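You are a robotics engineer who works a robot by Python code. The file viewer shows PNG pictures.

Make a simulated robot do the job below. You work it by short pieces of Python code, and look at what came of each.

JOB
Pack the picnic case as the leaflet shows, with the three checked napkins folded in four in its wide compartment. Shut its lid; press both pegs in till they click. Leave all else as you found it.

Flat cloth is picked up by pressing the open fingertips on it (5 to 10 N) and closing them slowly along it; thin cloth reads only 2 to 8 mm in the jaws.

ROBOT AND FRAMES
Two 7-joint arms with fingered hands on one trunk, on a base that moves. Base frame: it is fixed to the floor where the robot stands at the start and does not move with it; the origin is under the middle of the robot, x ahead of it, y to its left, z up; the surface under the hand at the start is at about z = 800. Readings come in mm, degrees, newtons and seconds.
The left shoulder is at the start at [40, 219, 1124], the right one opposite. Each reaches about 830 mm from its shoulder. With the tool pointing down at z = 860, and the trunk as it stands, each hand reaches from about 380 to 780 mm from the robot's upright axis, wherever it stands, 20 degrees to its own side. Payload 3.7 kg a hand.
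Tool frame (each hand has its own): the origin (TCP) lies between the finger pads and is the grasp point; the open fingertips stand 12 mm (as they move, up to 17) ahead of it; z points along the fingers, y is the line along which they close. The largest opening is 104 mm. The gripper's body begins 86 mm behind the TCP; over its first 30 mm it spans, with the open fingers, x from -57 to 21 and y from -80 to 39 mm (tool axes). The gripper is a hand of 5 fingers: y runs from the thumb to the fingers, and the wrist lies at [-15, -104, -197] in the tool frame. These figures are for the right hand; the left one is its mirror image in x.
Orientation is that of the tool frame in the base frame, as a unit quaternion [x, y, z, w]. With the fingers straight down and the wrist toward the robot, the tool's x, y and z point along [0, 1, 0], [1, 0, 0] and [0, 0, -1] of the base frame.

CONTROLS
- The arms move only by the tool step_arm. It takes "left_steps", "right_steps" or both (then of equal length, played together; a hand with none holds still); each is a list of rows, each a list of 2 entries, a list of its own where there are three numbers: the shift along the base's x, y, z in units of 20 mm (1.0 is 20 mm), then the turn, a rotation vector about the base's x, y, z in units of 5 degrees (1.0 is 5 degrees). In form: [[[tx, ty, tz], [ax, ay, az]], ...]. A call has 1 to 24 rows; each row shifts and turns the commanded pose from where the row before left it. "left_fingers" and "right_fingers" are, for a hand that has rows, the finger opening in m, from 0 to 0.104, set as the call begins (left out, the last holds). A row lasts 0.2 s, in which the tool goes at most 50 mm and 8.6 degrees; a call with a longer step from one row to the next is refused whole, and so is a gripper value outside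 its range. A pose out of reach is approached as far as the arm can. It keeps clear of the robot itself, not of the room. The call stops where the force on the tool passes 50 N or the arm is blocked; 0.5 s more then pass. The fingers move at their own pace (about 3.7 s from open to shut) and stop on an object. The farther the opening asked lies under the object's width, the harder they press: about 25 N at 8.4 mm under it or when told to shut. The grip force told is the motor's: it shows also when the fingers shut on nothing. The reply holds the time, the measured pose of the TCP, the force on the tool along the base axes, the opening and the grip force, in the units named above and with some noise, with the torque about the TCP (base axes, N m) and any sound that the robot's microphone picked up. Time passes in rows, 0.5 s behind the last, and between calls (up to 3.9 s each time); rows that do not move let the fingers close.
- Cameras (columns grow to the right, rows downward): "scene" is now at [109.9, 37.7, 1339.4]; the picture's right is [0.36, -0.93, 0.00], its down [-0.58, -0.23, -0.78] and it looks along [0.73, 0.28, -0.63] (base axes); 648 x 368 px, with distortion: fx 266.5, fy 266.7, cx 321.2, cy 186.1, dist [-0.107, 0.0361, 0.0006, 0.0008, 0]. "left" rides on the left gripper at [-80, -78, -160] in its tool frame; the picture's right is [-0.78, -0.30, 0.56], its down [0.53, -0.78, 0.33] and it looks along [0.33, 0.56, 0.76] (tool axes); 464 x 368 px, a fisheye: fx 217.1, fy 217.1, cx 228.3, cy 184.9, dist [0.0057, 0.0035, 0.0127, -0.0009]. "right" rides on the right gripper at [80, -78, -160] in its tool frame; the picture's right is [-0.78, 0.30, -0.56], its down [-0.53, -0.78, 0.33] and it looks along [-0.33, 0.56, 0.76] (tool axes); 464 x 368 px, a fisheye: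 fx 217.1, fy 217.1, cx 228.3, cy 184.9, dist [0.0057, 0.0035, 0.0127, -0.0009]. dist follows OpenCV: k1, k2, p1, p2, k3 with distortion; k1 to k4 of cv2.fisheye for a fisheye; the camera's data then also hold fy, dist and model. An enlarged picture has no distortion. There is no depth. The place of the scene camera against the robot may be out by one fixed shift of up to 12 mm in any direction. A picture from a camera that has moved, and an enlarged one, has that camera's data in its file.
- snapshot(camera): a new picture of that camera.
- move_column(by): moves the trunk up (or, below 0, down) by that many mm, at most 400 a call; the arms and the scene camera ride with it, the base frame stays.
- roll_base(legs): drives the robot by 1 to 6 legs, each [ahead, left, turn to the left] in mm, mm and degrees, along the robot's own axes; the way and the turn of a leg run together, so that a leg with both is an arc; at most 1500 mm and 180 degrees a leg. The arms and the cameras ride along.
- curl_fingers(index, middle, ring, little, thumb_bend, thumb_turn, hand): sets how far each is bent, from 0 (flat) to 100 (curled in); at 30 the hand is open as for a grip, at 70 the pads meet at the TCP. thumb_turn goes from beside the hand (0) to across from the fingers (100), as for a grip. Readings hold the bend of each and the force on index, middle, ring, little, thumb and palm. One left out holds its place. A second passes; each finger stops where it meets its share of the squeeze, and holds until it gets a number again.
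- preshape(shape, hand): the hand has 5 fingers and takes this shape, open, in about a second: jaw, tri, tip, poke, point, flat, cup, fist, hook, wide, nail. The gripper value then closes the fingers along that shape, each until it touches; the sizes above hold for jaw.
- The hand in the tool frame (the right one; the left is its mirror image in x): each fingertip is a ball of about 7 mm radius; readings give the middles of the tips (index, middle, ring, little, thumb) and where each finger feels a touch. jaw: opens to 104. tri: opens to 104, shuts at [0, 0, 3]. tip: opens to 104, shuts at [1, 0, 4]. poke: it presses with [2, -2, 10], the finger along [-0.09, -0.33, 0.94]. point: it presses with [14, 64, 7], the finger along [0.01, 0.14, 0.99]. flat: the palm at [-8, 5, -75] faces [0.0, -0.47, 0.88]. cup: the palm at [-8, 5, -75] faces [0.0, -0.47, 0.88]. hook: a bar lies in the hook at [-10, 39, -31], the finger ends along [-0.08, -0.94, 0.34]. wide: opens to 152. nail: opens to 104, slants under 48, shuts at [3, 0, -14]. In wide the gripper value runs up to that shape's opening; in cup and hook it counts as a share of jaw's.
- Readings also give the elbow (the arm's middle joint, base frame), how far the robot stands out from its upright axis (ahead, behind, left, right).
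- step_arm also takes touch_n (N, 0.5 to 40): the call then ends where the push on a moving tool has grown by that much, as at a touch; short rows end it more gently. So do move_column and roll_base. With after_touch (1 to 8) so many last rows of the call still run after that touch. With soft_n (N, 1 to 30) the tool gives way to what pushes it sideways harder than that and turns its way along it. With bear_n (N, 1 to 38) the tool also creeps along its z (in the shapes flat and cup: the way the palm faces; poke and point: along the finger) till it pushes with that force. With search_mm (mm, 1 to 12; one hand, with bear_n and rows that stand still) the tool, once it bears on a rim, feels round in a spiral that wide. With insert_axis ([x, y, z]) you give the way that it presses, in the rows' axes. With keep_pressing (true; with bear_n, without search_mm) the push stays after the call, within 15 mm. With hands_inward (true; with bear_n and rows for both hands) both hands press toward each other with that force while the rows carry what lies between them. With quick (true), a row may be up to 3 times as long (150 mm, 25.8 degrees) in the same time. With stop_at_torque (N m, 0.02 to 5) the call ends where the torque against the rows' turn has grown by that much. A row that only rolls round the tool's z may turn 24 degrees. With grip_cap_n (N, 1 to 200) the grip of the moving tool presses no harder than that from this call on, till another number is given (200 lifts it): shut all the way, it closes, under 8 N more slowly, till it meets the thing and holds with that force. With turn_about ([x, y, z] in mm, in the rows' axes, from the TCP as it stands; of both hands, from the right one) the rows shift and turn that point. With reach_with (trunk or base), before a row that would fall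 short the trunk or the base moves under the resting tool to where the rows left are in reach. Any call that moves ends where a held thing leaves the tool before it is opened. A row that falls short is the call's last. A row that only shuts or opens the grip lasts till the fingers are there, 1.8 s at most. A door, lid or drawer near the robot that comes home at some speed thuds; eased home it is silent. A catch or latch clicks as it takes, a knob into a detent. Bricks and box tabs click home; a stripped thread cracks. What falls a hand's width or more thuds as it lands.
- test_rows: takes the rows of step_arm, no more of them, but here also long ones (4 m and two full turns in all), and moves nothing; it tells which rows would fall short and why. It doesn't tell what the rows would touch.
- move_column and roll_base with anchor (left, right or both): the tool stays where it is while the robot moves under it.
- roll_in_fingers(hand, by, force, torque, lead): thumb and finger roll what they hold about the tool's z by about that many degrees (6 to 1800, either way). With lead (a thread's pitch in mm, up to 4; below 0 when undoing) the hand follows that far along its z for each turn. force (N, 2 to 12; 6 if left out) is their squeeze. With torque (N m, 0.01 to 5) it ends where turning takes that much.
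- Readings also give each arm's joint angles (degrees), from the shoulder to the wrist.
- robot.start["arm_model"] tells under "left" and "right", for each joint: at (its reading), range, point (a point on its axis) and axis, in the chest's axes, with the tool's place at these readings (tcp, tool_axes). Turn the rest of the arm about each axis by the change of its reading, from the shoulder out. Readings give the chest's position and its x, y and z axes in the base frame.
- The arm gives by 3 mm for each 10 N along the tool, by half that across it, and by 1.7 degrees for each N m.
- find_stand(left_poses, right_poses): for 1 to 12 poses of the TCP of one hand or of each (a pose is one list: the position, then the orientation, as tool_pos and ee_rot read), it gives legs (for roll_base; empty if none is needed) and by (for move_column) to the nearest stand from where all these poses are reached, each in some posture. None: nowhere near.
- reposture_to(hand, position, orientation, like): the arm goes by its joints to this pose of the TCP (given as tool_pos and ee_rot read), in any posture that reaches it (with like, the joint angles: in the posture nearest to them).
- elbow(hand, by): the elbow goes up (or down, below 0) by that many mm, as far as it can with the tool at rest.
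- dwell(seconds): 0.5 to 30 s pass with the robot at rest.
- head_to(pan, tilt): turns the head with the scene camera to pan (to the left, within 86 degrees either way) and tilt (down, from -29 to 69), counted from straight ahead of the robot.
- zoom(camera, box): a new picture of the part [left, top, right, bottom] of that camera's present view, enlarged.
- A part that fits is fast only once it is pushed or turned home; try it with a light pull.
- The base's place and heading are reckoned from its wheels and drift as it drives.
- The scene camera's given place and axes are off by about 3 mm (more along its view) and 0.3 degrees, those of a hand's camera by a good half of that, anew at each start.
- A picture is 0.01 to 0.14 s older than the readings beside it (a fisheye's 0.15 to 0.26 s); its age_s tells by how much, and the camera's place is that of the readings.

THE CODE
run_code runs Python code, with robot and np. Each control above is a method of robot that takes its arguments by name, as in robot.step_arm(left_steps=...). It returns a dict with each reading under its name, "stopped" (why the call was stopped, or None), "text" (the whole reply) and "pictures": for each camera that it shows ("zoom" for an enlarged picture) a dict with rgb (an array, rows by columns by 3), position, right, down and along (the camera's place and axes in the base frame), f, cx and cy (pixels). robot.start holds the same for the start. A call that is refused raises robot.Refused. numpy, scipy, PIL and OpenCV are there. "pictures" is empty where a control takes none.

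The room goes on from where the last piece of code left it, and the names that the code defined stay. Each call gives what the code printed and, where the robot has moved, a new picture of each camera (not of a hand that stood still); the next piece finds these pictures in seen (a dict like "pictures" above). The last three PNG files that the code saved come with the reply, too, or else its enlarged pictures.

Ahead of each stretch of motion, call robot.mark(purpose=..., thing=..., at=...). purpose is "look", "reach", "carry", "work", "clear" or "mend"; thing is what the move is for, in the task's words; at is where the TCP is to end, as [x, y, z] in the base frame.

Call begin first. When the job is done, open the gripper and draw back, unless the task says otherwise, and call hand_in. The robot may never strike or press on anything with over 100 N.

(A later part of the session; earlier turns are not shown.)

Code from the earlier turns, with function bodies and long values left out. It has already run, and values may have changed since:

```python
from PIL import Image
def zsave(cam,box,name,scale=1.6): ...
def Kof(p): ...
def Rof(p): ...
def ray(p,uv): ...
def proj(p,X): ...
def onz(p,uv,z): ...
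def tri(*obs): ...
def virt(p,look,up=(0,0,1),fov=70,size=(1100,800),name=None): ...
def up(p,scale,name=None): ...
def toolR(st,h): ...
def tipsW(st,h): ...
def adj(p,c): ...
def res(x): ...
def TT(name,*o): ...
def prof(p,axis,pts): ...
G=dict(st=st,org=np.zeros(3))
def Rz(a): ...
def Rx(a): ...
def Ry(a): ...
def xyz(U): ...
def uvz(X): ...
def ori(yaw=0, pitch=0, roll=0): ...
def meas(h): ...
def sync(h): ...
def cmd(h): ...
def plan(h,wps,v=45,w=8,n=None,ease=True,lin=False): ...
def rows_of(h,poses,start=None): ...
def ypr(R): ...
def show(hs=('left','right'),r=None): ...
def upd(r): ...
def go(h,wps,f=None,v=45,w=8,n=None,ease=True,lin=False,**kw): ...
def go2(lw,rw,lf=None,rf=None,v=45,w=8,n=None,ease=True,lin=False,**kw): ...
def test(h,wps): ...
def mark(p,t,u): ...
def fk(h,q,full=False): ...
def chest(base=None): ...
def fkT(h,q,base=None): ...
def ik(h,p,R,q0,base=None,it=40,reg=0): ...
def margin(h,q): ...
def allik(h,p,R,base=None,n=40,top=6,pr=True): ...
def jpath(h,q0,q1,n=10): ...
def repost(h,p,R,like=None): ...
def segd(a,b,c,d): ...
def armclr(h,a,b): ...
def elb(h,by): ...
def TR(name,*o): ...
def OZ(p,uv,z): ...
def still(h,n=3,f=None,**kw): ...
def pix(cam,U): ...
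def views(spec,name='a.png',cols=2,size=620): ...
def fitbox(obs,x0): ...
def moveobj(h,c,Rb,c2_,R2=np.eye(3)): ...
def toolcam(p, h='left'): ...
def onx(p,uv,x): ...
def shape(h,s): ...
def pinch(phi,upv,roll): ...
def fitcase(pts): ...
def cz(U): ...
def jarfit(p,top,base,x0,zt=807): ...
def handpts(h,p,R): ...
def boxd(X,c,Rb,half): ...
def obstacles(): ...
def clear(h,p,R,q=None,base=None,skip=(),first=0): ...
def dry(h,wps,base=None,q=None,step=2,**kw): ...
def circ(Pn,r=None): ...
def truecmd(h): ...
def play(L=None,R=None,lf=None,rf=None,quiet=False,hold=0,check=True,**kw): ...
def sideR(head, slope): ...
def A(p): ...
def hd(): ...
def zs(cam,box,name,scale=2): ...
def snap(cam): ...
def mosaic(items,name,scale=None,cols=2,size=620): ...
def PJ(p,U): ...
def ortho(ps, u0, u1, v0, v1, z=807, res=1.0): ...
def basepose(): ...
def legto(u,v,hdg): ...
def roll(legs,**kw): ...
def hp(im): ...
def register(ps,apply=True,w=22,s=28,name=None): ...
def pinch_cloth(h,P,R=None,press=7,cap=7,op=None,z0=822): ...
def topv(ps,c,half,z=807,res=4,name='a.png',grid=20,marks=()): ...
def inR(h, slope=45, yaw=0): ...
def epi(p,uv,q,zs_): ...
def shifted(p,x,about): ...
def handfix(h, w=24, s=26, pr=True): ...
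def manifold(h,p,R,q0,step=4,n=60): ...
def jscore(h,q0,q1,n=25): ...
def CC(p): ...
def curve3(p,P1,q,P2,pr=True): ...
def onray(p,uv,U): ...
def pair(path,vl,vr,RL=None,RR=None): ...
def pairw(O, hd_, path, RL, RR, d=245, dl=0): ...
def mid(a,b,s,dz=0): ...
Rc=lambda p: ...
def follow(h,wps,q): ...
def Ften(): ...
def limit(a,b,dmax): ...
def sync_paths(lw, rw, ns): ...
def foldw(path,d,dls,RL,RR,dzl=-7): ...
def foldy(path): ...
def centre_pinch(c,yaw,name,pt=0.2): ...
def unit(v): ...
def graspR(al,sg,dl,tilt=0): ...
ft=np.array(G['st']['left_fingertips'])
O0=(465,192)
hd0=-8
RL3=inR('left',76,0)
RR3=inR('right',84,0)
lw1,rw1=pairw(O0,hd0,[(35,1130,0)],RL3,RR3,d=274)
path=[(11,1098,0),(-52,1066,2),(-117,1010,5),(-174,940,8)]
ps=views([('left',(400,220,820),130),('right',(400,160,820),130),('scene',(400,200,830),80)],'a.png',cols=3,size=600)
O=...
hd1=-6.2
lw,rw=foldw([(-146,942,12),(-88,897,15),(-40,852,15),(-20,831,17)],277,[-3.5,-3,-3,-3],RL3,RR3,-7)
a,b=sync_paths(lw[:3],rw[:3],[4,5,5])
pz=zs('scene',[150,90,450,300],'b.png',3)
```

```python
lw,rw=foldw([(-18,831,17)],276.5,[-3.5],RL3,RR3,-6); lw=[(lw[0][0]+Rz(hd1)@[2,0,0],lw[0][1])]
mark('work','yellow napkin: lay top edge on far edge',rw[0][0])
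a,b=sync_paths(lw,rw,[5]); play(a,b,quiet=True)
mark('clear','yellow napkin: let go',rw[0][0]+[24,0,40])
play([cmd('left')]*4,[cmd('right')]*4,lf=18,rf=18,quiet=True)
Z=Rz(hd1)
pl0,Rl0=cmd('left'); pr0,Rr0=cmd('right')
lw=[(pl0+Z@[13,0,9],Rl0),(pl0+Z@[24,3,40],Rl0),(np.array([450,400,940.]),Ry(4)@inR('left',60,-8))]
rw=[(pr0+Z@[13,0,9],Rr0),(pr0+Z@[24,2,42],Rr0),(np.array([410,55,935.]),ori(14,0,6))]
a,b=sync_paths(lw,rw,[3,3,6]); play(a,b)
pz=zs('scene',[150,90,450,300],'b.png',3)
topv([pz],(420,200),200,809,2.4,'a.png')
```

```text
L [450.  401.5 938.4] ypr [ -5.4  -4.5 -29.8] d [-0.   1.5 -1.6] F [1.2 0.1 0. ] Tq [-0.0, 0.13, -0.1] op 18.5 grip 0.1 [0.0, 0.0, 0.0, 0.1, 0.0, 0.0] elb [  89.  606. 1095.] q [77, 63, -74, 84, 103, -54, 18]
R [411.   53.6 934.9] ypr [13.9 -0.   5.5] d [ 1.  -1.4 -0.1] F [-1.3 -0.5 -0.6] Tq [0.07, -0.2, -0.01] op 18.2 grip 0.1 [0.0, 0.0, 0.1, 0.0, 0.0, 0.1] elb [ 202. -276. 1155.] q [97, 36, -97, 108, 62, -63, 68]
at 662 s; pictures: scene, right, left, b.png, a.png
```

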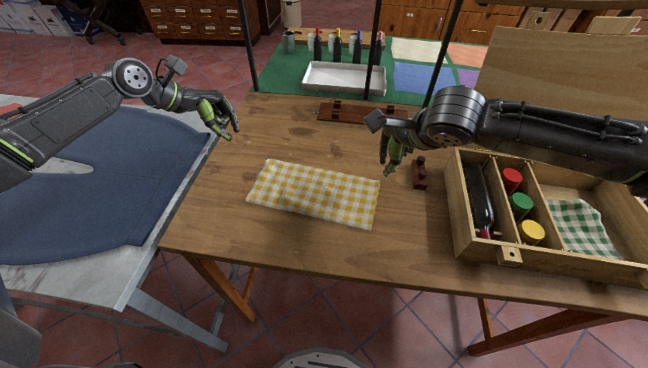

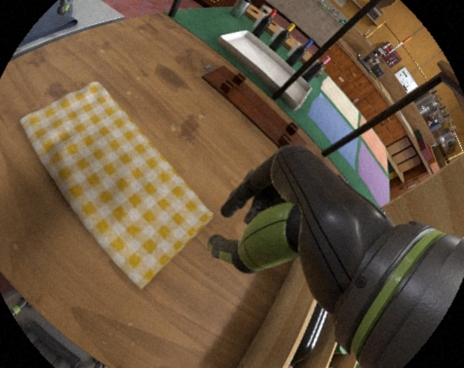

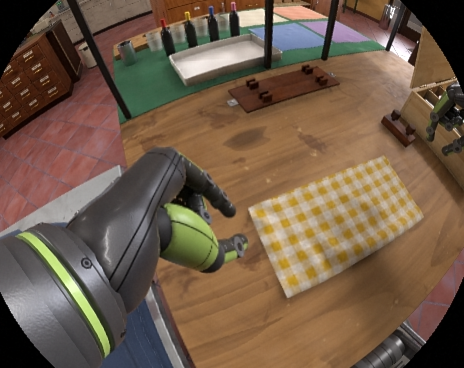

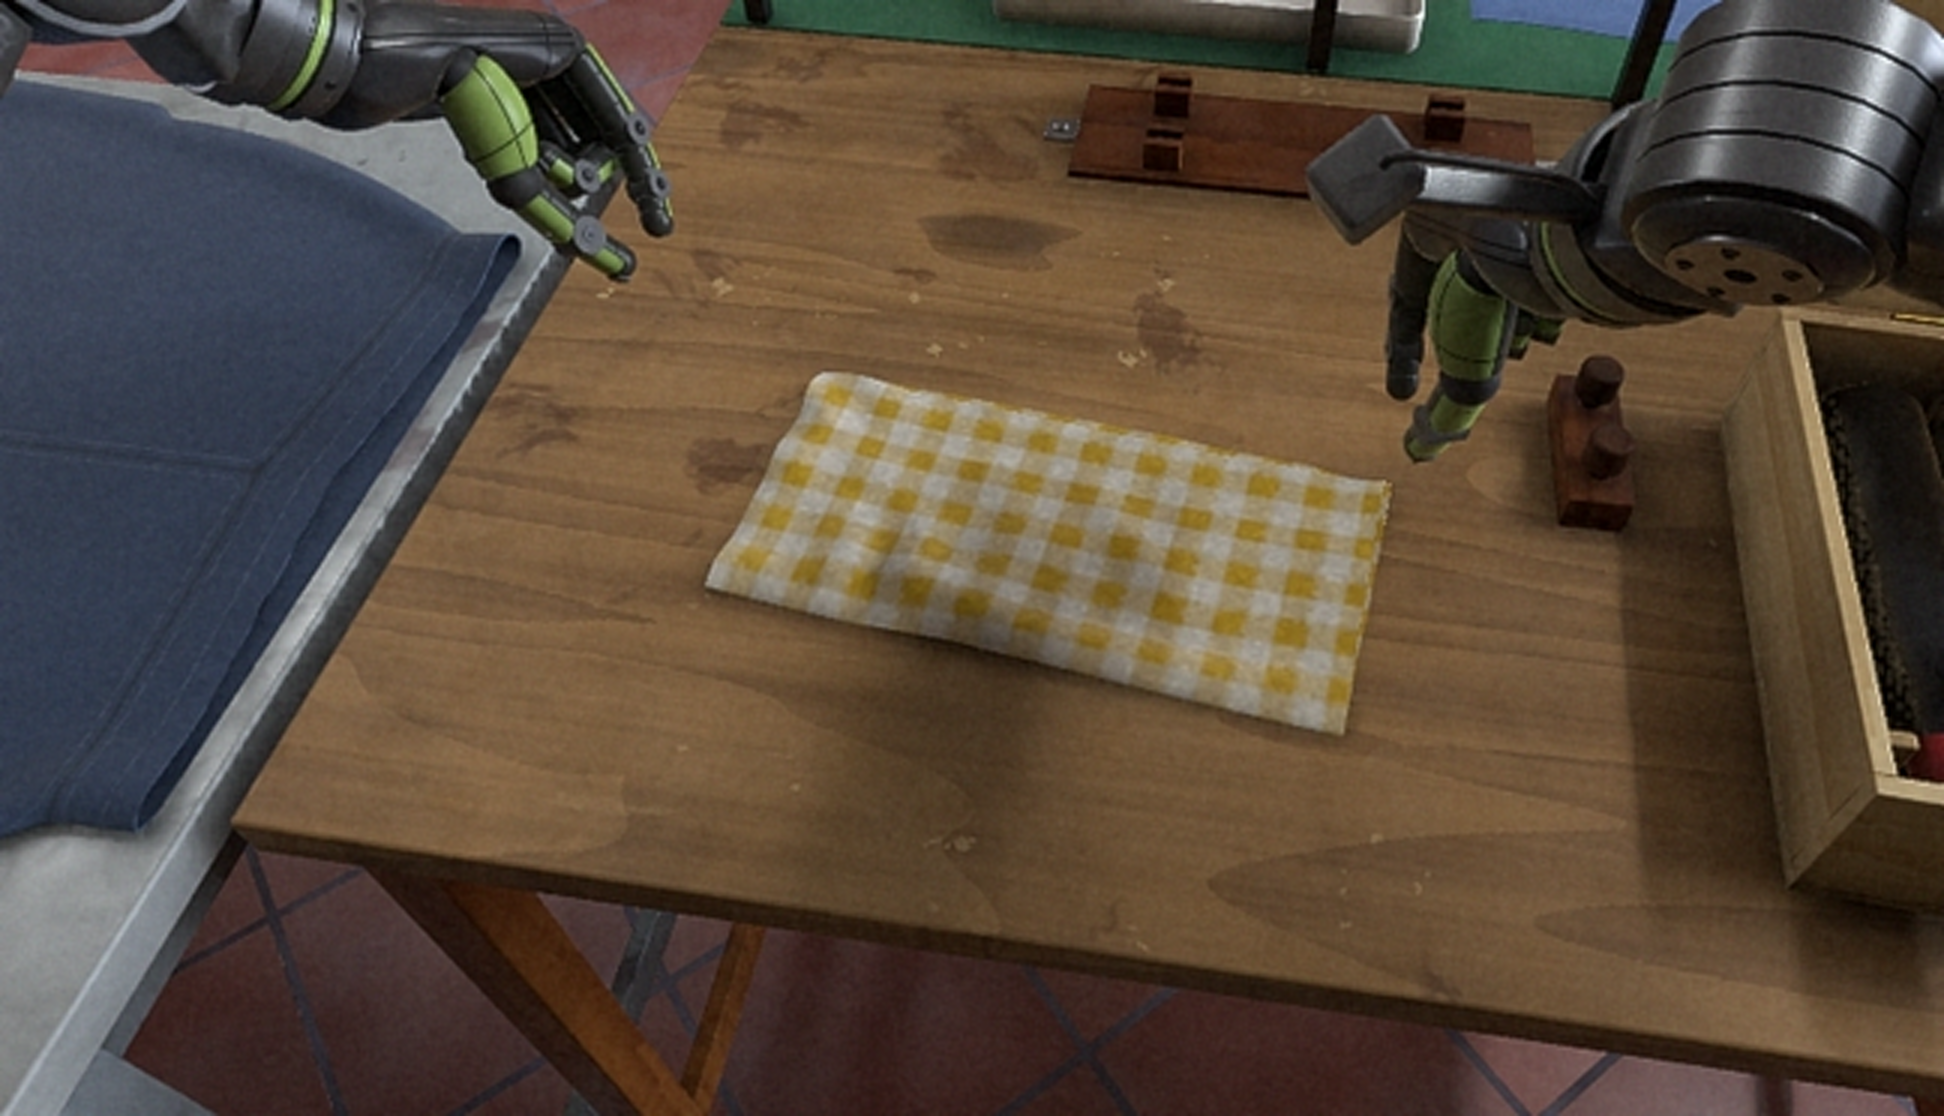

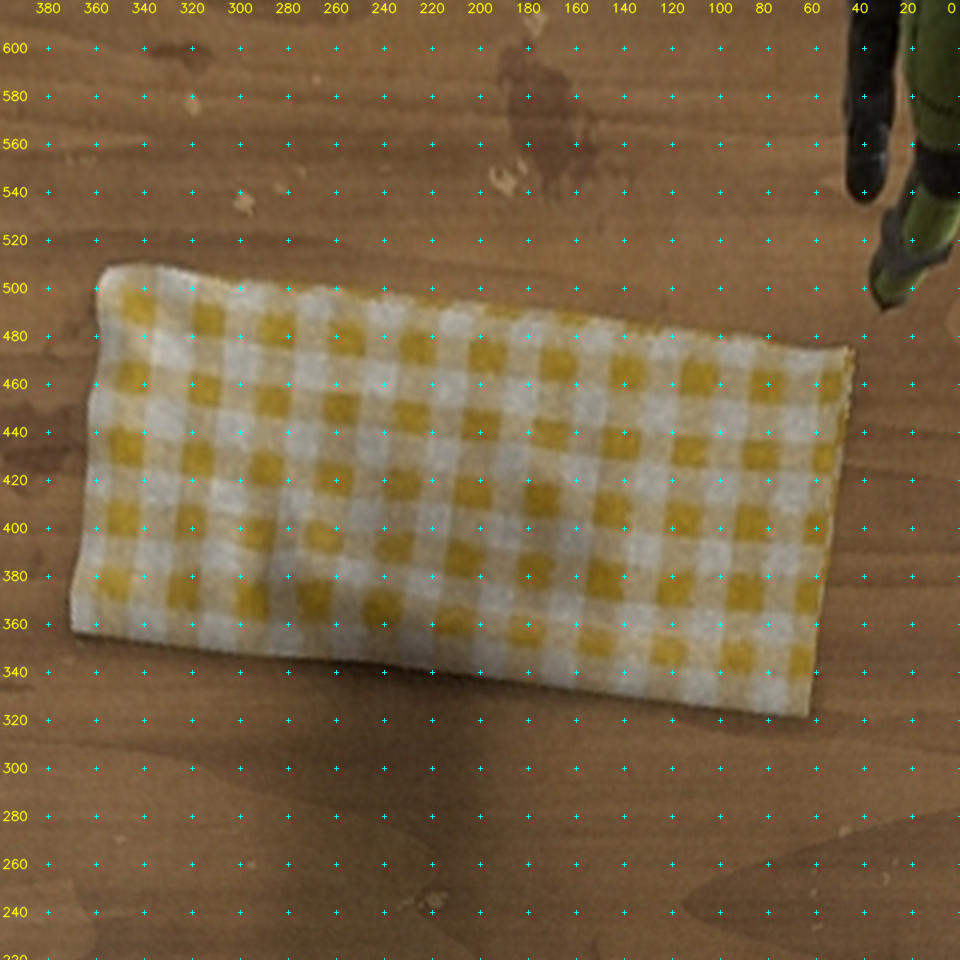

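```python
c=np.array([419,208.5,0.]); yaw=83.6; Rp=ori(yaw,.5,0); p0=cmd('right')[0]
wp=[((p0*.45+c*.55)*[1,1,0]+[0,0,915],ori(yaw*.6,0,3)),(c+[0,-5,865],Rp),(c+[0,0,829],Rp)]
mark('reach','yellow napkin: pinch both layers at the middle',c+[0,0,819])
go('right',wp,f=76,v=28,w=8,quiet=True)
go('right',[c+[0,0,808]],v=2.5,ease=False,touch_n=3,check=False,quiet=True)
still('right',5,bear_n=9)
print(G['st']['right_fingertips'])
views([('scene',(416,208,830),50),('left',(416,208,820),60)],'a.png',cols=2,size=760)
```

```text
>> stopped in row 7 (right hand): the force on the tool changed by as much as was asked; the commanded pose now lies on the row's line, as far along as the tool got | stopped in row 7 (right hand): the force on the tool changed by as much as was asked; the commanded pose now lies on the row's line, as far along as the tool got
R [420.3 207.8 819.4] ypr [83.8  0.3 -0.4] d [0. 0. 0.] F [-1.4 -1.1  9.3] Tq [-0.13, -0.05, -0.04] op 43.9 grip 0.2 [0.1, 0.0, 0.0, 0.0, 0.0, 0.0] elb [ 245. -132. 1058.] q [78, 8, -90, 64, 101, -50, -36]
[[-0.5, 26.7, 3.5], [-8.1, -2.7, -48.7], [-25.3, -6.6, -56.4], [-36.8, -7.2, -62.1], [-0.4, -28.4, 2.9]]
at 668 s; pictures: scene, right, a.png
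```

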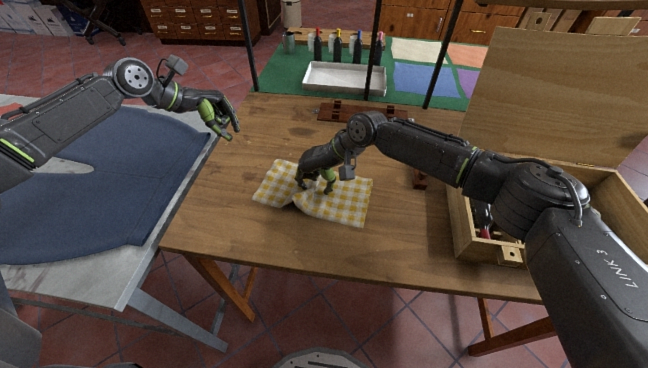

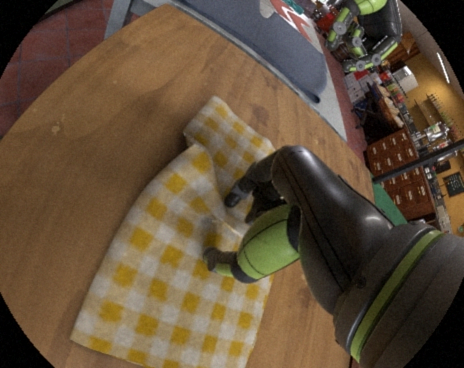

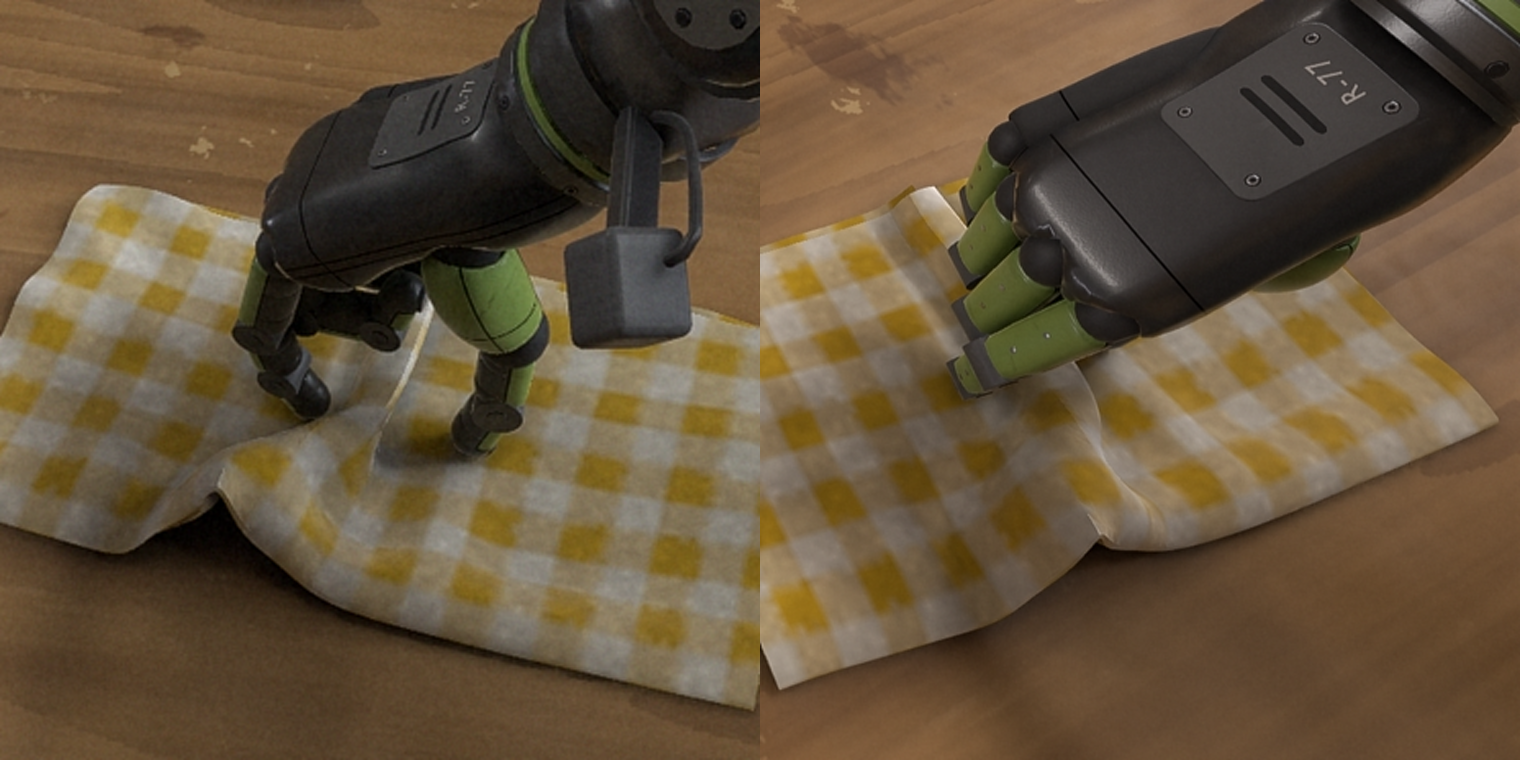

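```python
mark('work','yellow napkin: gather and pinch both layers',c+[0,0,819])
still('right',13,f=0,bear_n=9,grip_cap_n=7)
def gap(h='right'):
    ft=np.array(G['st'][h+'_fingertips']); return ft[[0,4]].tolist(),round(np.linalg.norm(ft[0]-ft[4]),1)
print(gap())
still('right',2,f=0,grip_cap_n=15); print(gap())
views([('scene',(416,208,830),58),('left',(416,208,820),66),('right',(416,208,820),120)],'a.png',cols=3,size=640)
```

```text
R [420.1 208.5 818.5] ypr [83.8  0.8 -0.3] d [0. 0. 0.] F [-0.5 -0.7  9.5] Tq [-0.01, -0.08, -0.05] op 11.5 grip 6.6 [0.4, 0.0, 0.0, 0.0, 0.0, 0.0] elb [ 244. -133. 1057.] q [77, 9, -90, 64, 101, -50, -36]
([[1.3, 7.7, 3.4], [-0.5, -8.3, 1.5]], np.float64(16.2))
R [420.7 208.9 818.7] ypr [83.8  0.9 -0.3] d [0.6 0.3 0.2] F [-0.3  0.6  8.6] Tq [0.12, -0.12, -0.08] op 8.5 grip 14.6 [1.0, 0.0, 0.0, 0.0, 0.0, 0.0] elb [ 245. -132. 1057.] q [77, 9, -90, 64, 101, -50, -36]
([[2.1, 8.1, 2.9], [0.4, -6.9, 1.2]], np.float64(15.2))
at 672 s; pictures: scene, right, a.png
```

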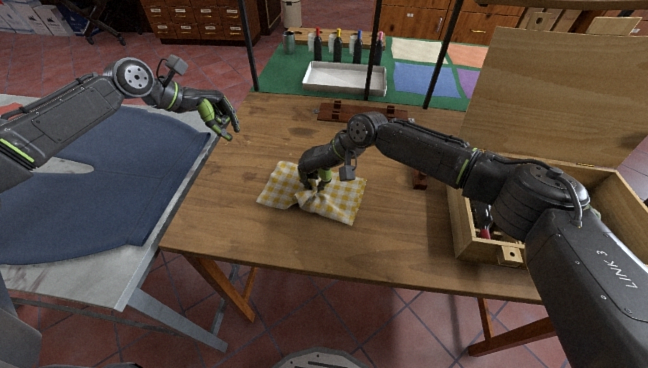

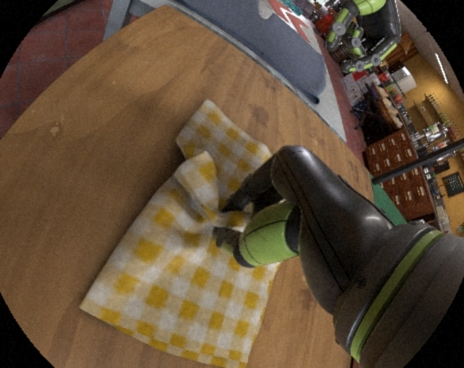

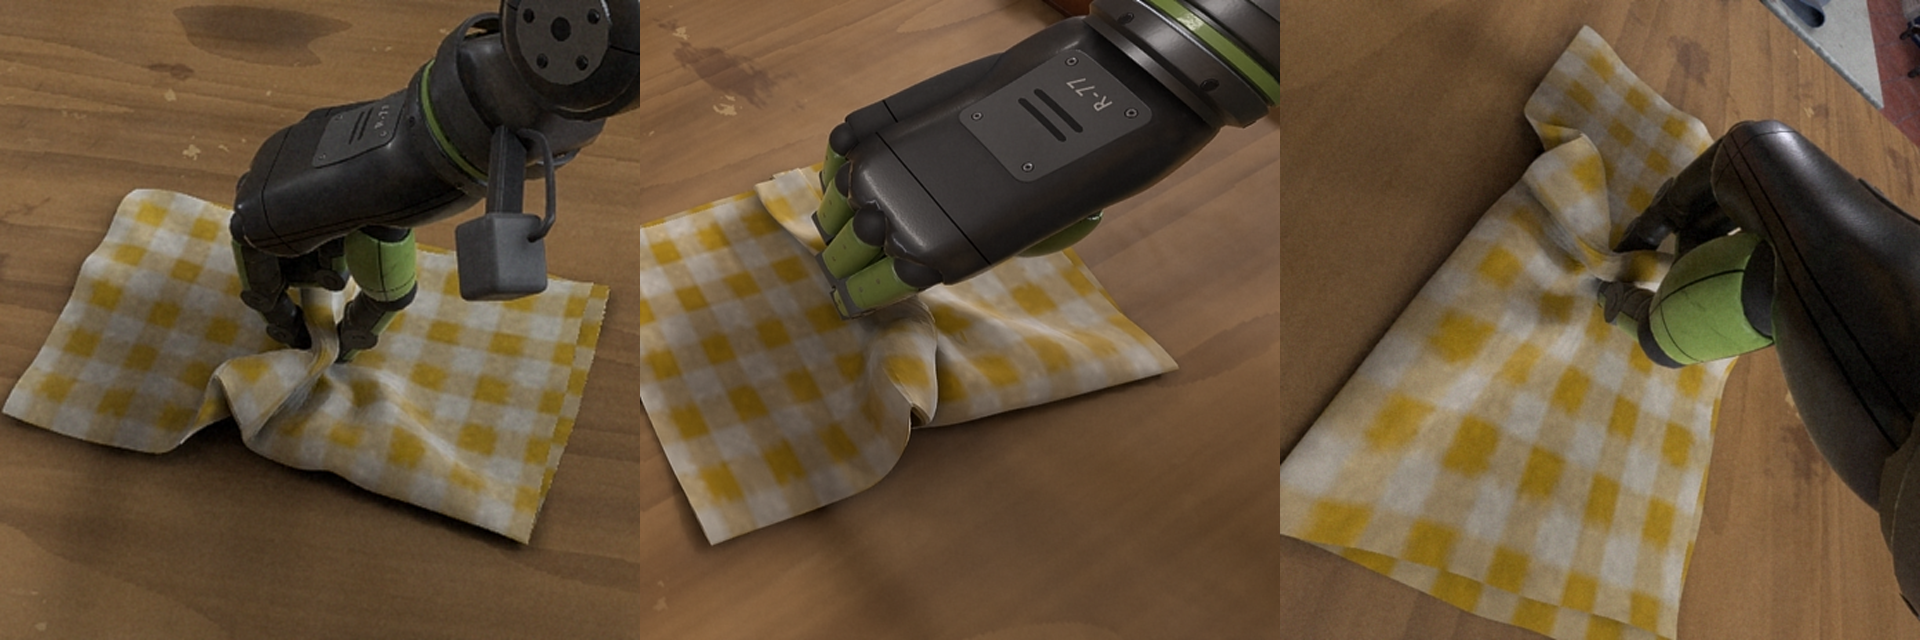

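```python
mark('work','yellow napkin: second fold, lift by its middle',c+[0,0,875])
go('right',[(c+[0,0,878],cmd('right')[1])],v=8); sync('right'); print(gap())
views([('scene',(416,208,840),58),('left',(416,208,830),66),('right',(416,208,840),120)],'a.png',cols=3,size=640)
```

```text
R [419.2 207.2 873. ] ypr [83.9  0.6 -0.2] d [ 0.2 -1.3 -5. ] F [-0.6 -0.2 -0.7] Tq [0.05, -0.08, -0.04] op 7.9 grip 15.3 [0.0, 0.0, 0.0, 0.1, 0.0, 0.0] elb [ 249. -141. 1084.] q [82, 10, -88, 68, 101, -54, -32]
([[3.3, 7.9, 2.7], [0.7, -6.7, 1.3]], np.float64(14.9))
at 674 s; pictures: scene, right, a.png
```

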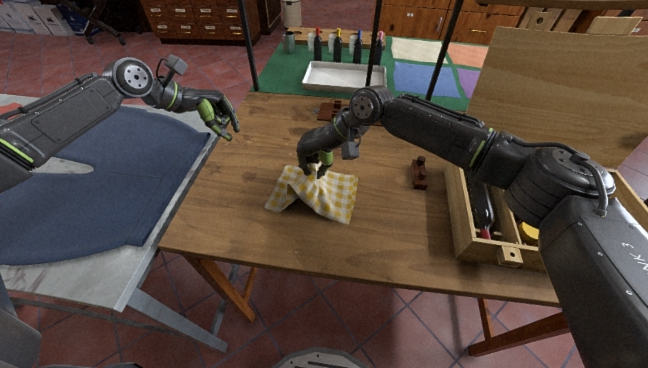

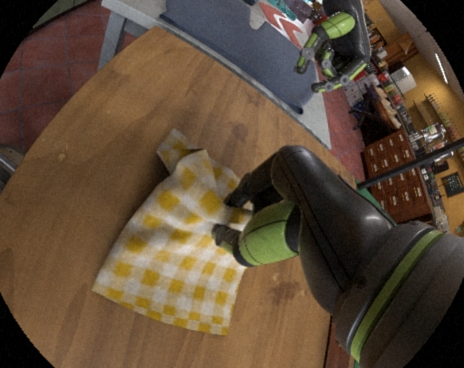

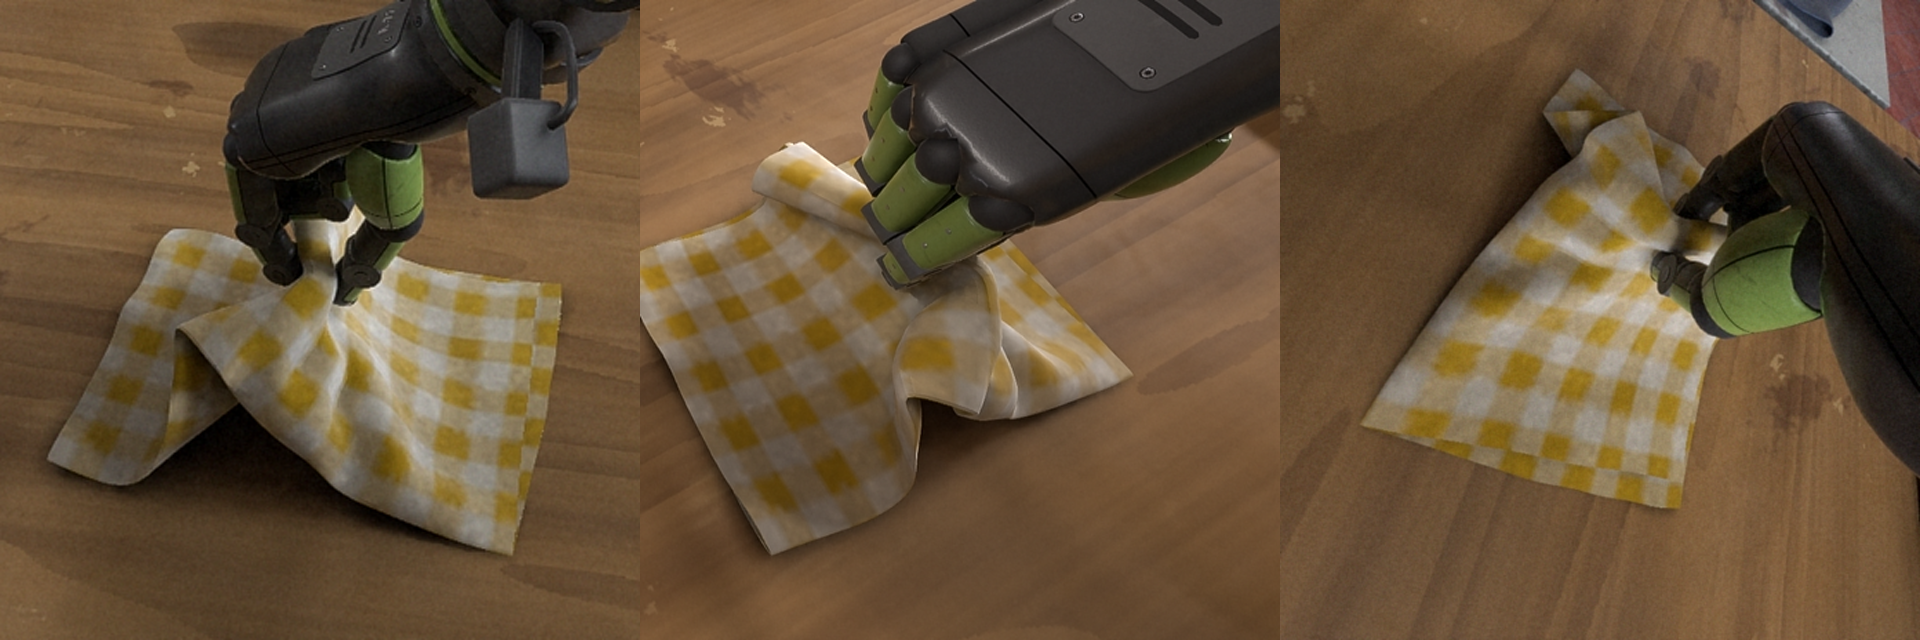

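```python
mark('work','yellow napkin: second fold, lift by its middle',c+[0,0,990])
go('right',[(c+[-6,-2,990],cmd('right')[1])],v=14,hold=3); print(gap())
views([('scene',(410,208,900),64),('left',(410,208,900),76),('right',(410,208,900),120)],'a.png',cols=3,size=640)
```

```text
R [413.3 206.6 989.8] ypr [83.9  0.6 -0.2] d [ 0.3  0.1 -0.2] F [-0.8 -0.  -1.1] Tq [0.06, -0.1, -0.05] op 7.9 grip 14.9 [0.1, 0.0, 0.0, 0.0, 0.0, 0.2] elb [ 251. -144. 1149.] q [93, 11, -84, 70, 106, -63, -27]
([[3.3, 7.9, 2.7], [0.7, -6.7, 1.3]], np.float64(14.9))
at 677 s; pictures: scene, right, a.png
```

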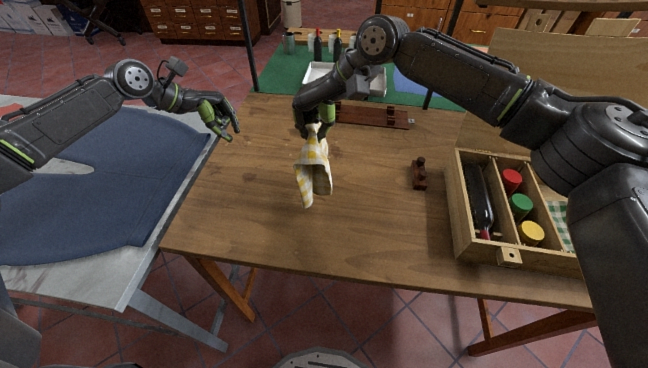

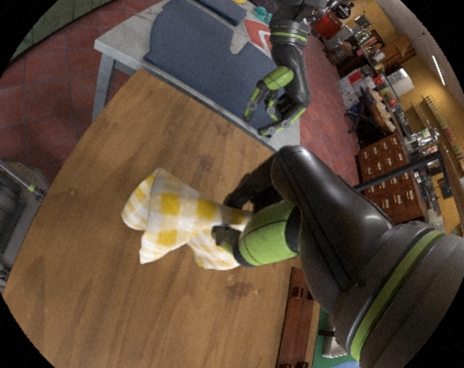

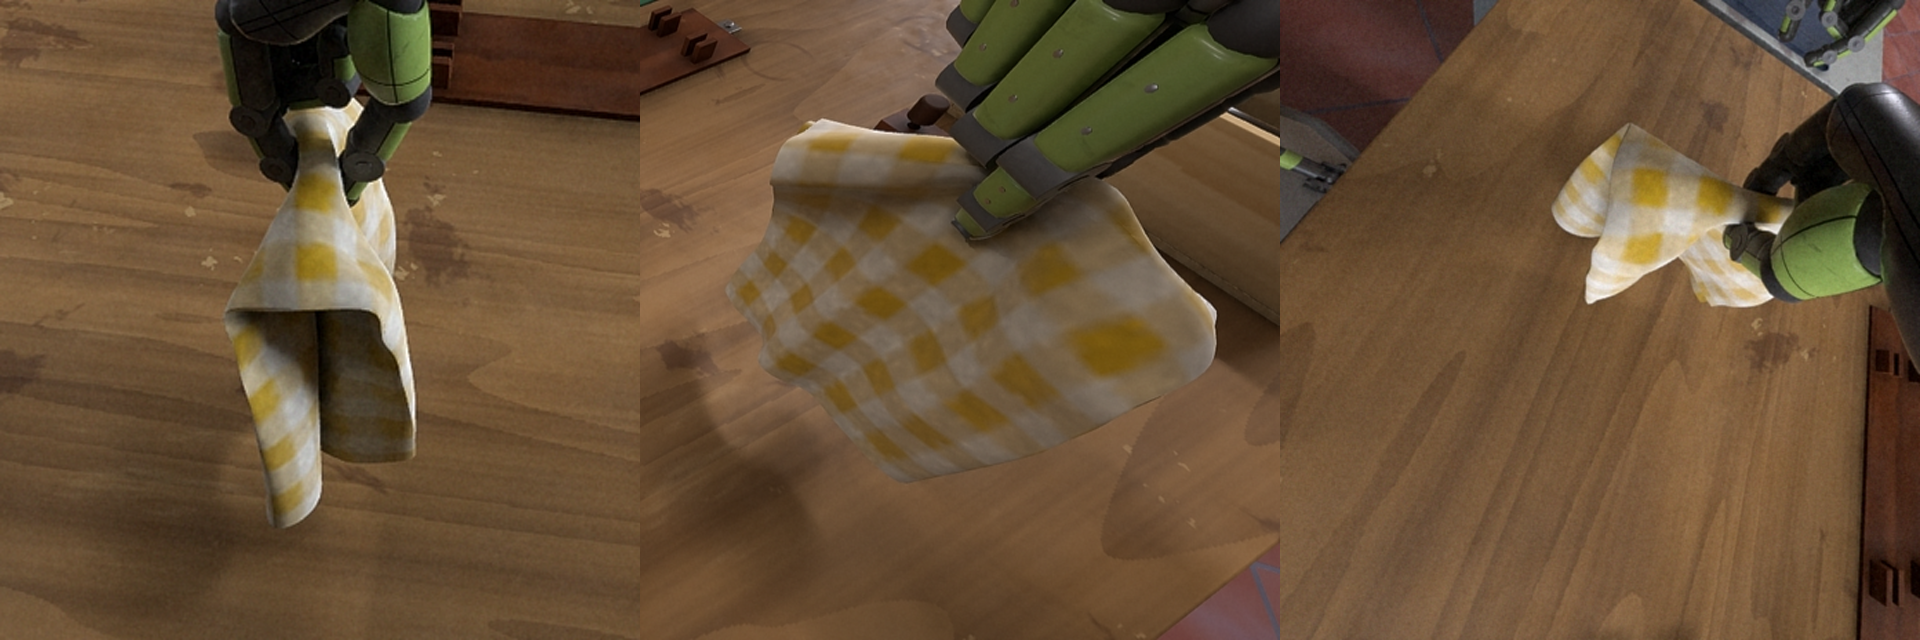

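```python
Rc=lambda p: ori(-2.3,p,0)
wp=[((385,150,1030),ori(70,1,0)),((368,20,1066),ori(50,1,0)),((335,-170,1070),ori(24,1,0)),((262,-345,1066),ori(4,1,0)),((214,-405,1040),Rc(0)),((208,-409,992),Rc(0))]
mark('carry','yellow napkin: to the wide compartment',(440,-419,863))
go('right',wp,v=32,hold=3); print(gap())
ps=views([('scene',(260,-410,900),80),('right',(230,-410,900),140)],'a.png',cols=2,size=800)
```

```text
R [ 207.6 -408.6  992.2] ypr [-2.5 -0.1 -0.1] d [-0.4  0.4  0.2] F [-0.8 -0.3 -1. ] Tq [0.04, -0.18, 0.03] op 7.9 grip 14.9 [0.1, 0.0, 0.0, 0.0, 0.1, 0.1] elb [-168. -403. 1078.] q [114, 115, -92, 116, 87, -76, 3]
([[3.3, 7.9, 2.7], [0.7, -6.7, 1.3]], np.float64(14.9))
at 684 s; pictures: scene, right, a.png
```

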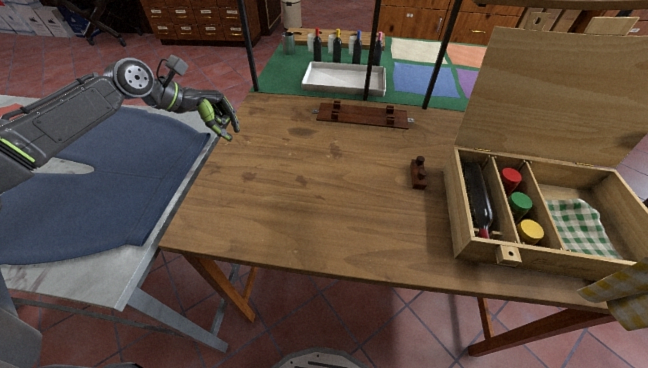

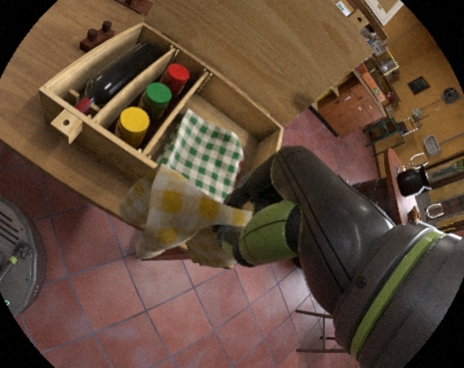

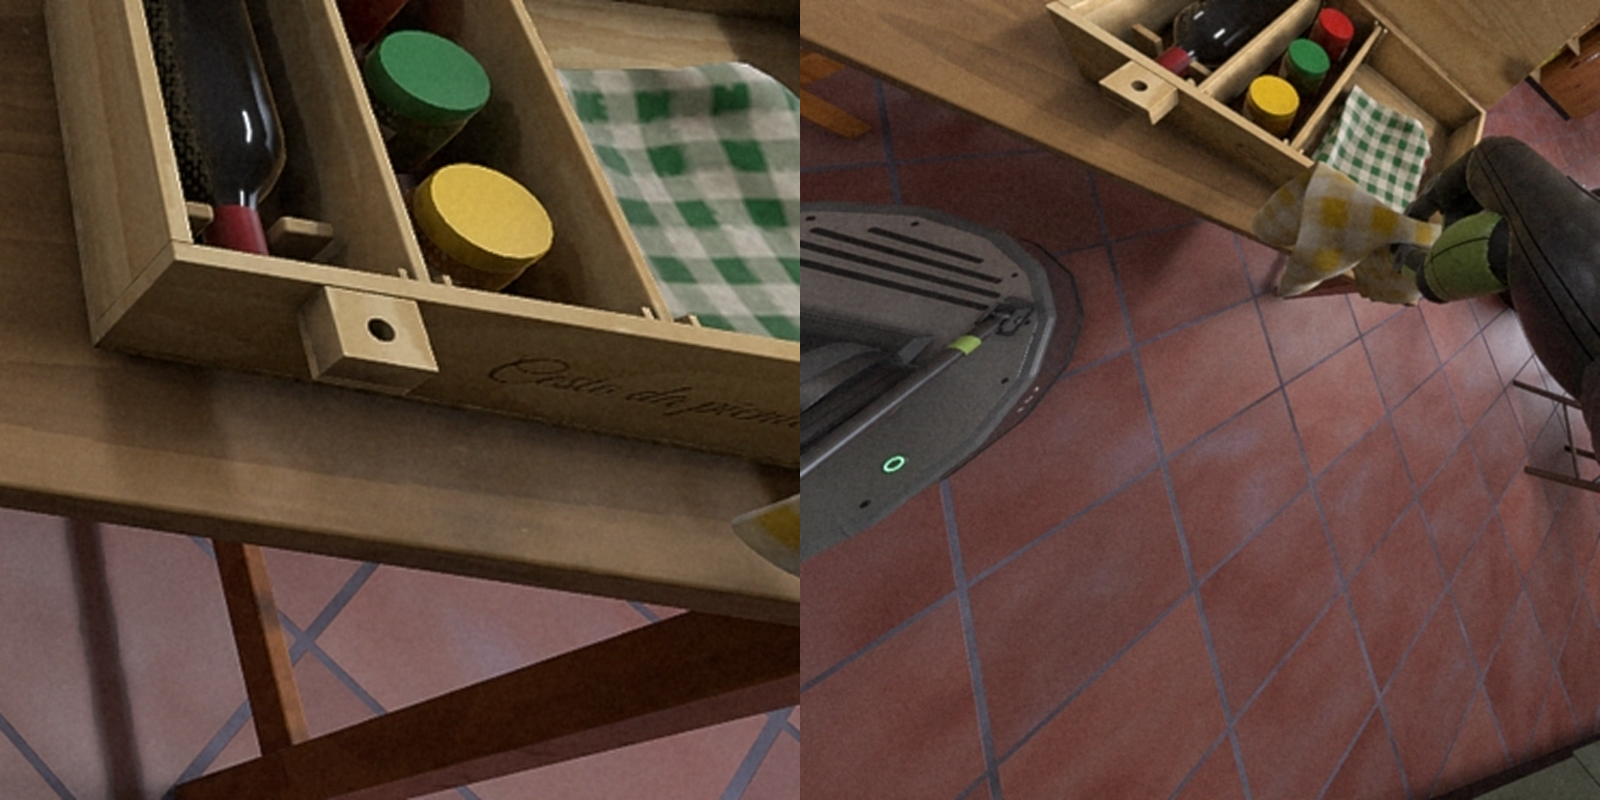

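```python
pr_=shifted(ps[1],np.r_[G['RT']@np.array([-4,3,-6.]),0,0,0],np.array(G['st']['right_tool_pos']))
print(OZ(pr_,(1255,215),880),OZ(pr_,(1255,215),900),OZ(pr_,(1255,215),920))
TR('c',(ps[0],(732,522)),(pr_,(1253,222)))
for uv in ((1322,166),(1279,290),(1400,303)): print([OZ(pr_,uv,z).round() for z in (880,920,960)])
print(cz((264.5,-325,888)))
ps2=[zs('scene',[540,220,648,368],'a.png',1),zs('right',[80,120,280,300],'b.png',2)]
```

```text
[ 209.4 -316.6  880. ] [ 203.4 -317.   900. ] [ 197.5 -317.5  920. ]
c [ 213.3 -317.3  855.4] [3.1 3.1]
[array([ 284., -344.,  880.]), array([ 261., -341.,  920.]), array([ 238., -338.,  960.])]
[array([ 162., -363.,  880.]), array([ 157., -357.,  920.]), array([ 153., -351.,  960.])]
[array([ 192., -478.,  880.]), array([ 183., -454.,  920.]), array([ 173., -431.,  960.])]
[ 277.2 -318.8  888. ]
at 684 s; pictures: a.png, b.png
```

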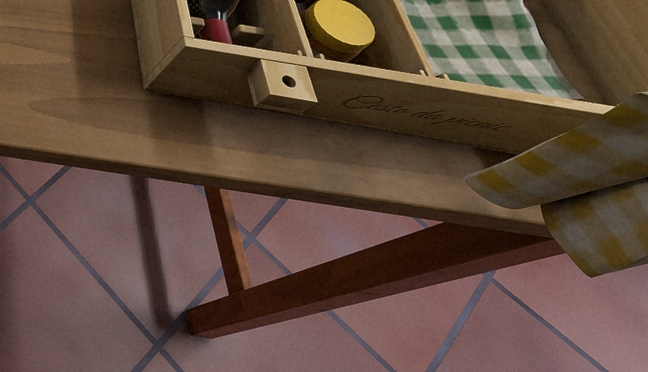

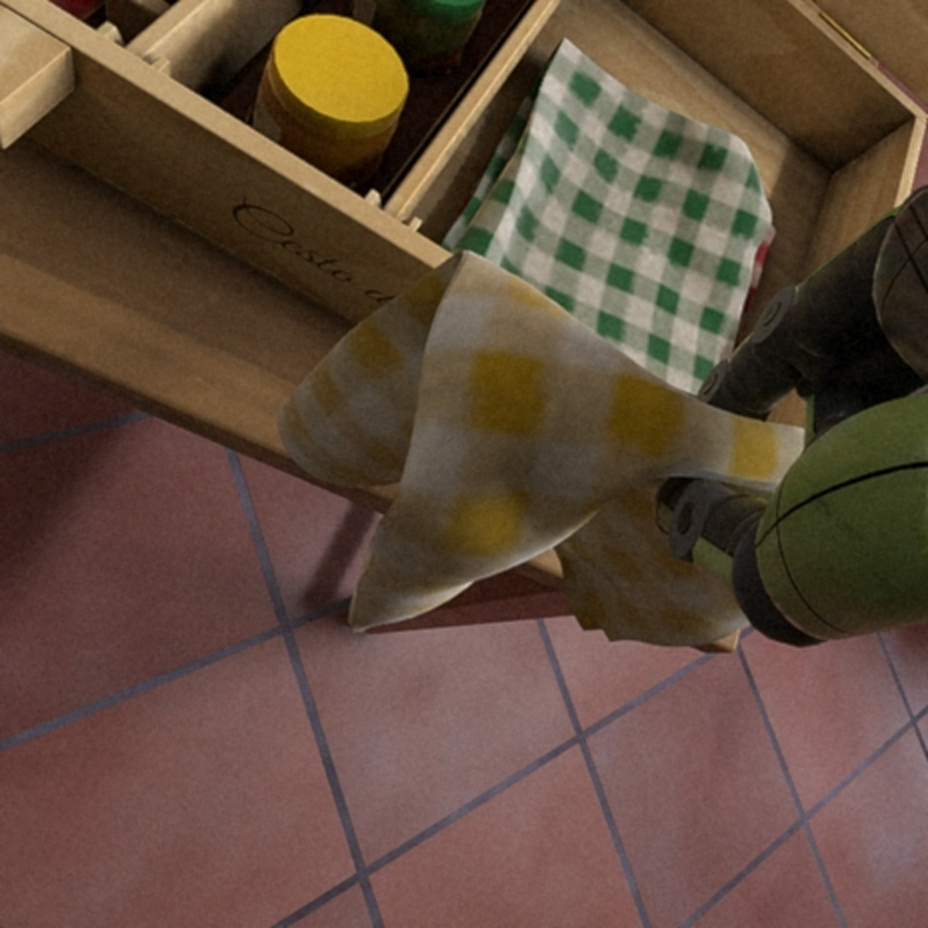

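```python
wp=[((258,-417,966),Rc(-3)),((312,-420,938),Rc(-8)),((372,-421,912),Rc(-10)),((410,-422,892),Rc(-9))]
dry('right',wp,step=3)
go('right',wp,v=16,hold=2); print(gap())
ps=views([('scene',(380,-410,860),62),('right',(380,-410,850),110)],'a.png',cols=2,size=800)
```

```text
[ 225. -412.  983.] e 0 m 31 {}
[ 331. -420.  930.] e 0 m 41 {'case': (26, 0)}
[ 410. -422.  892.] e 0 m 37 {'case': (-11, 0)}
R [ 410.2 -422.1  891.9] ypr [-2.8 -9.  -0.3] d [ 0.2 -0.1 -0.1] F [-0.7  0.3 -0.6] Tq [-0.04, -0.12, 0.0] op 7.9 grip 15.1 [0.0, 0.0, 0.1, 0.1, 0.1, 0.0] elb [  46. -405. 1140.] q [100, 74, -108, 72, 94, -55, 2]
([[3.3, 7.9, 2.7], [0.7, -6.7, 1.3]], np.float64(14.9))
at 688 s; pictures: scene, right, a.png
```

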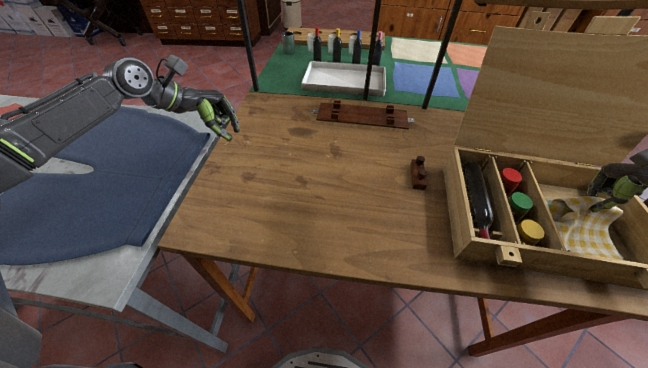

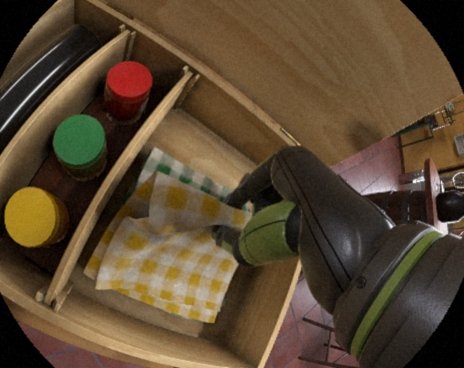

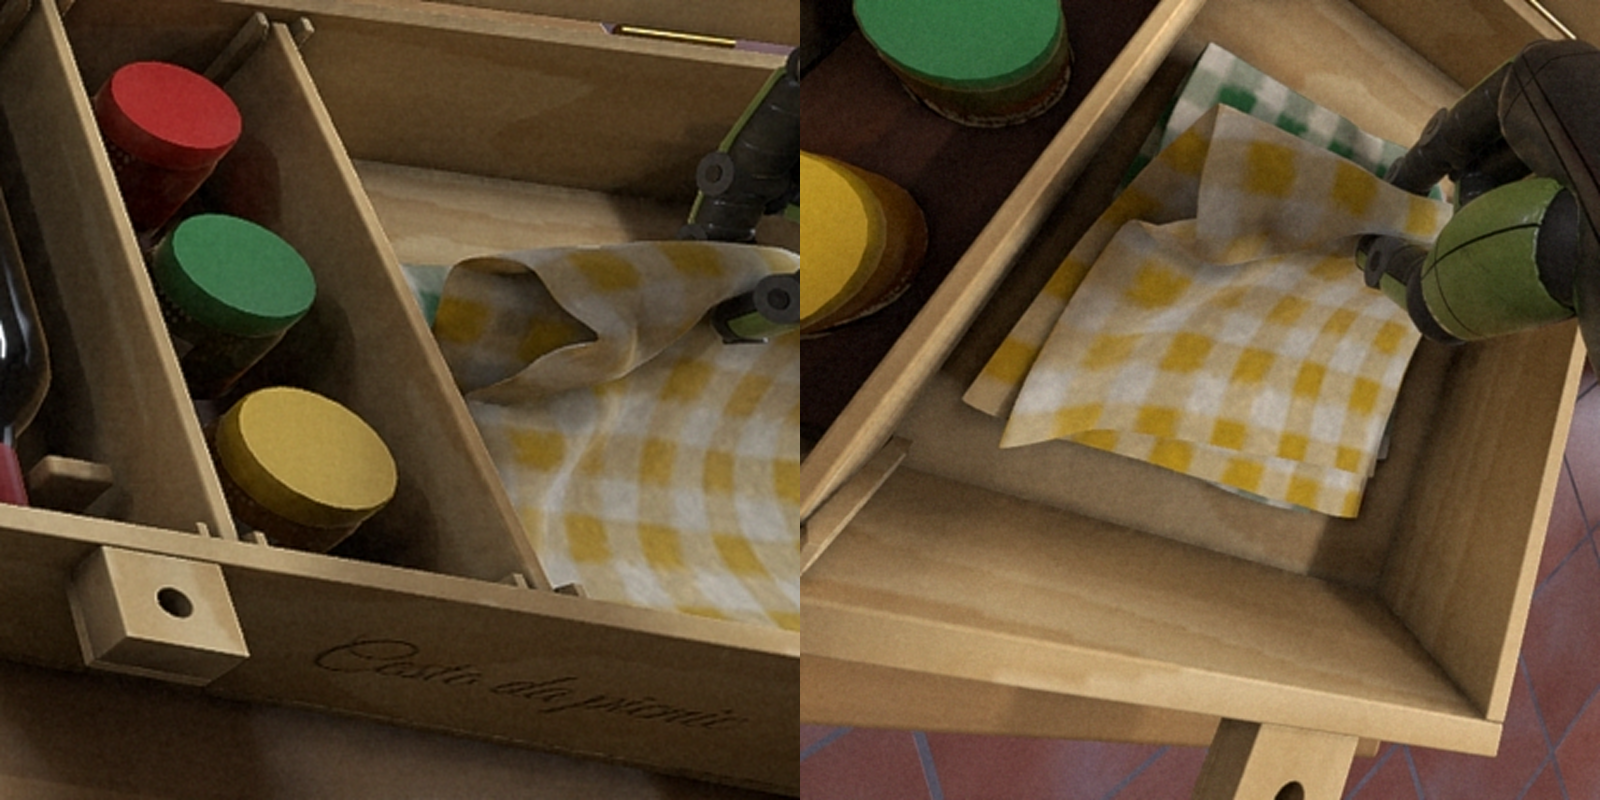

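```python
wp=[((432,-422,880),Rc(-13)),((446,-422,862),Rc(-16))]
test('right',wp)
mark('carry','yellow napkin: set it down in the wide compartment',(446,-422,862))
go('right',wp,v=10,w=4,hold=1)
ps=views([('scene',(400,-410,860),62),('right',(400,-410,850),110)],'a.png',cols=2,size=800)
```

```text
right every row is in reach
right fingertips at the last pose, as now bent (base frame): [[569.0, -221.0, 857.0], [580.0, -229.0, 919.0], [585.0, -245.0, 926.0], [588.0, -257.0, 931.0], [557.0, -228.0, 863.0]]
R [ 445.8 -421.8  861.7] ypr [ -2.4 -16.2  -0.1] d [-0.2  0.2 -0.3] F [-0.8  0.3 -0.8] Tq [-0.05, -0.14, -0.01] op 7.9 grip 14.9 [0.0, 0.0, 0.0, 0.1, 0.0, 0.0] elb [ 115. -369. 1130.] q [93, 60, -107, 51, 103, -59, -8]
at 690 s; pictures: scene, right, a.png
```

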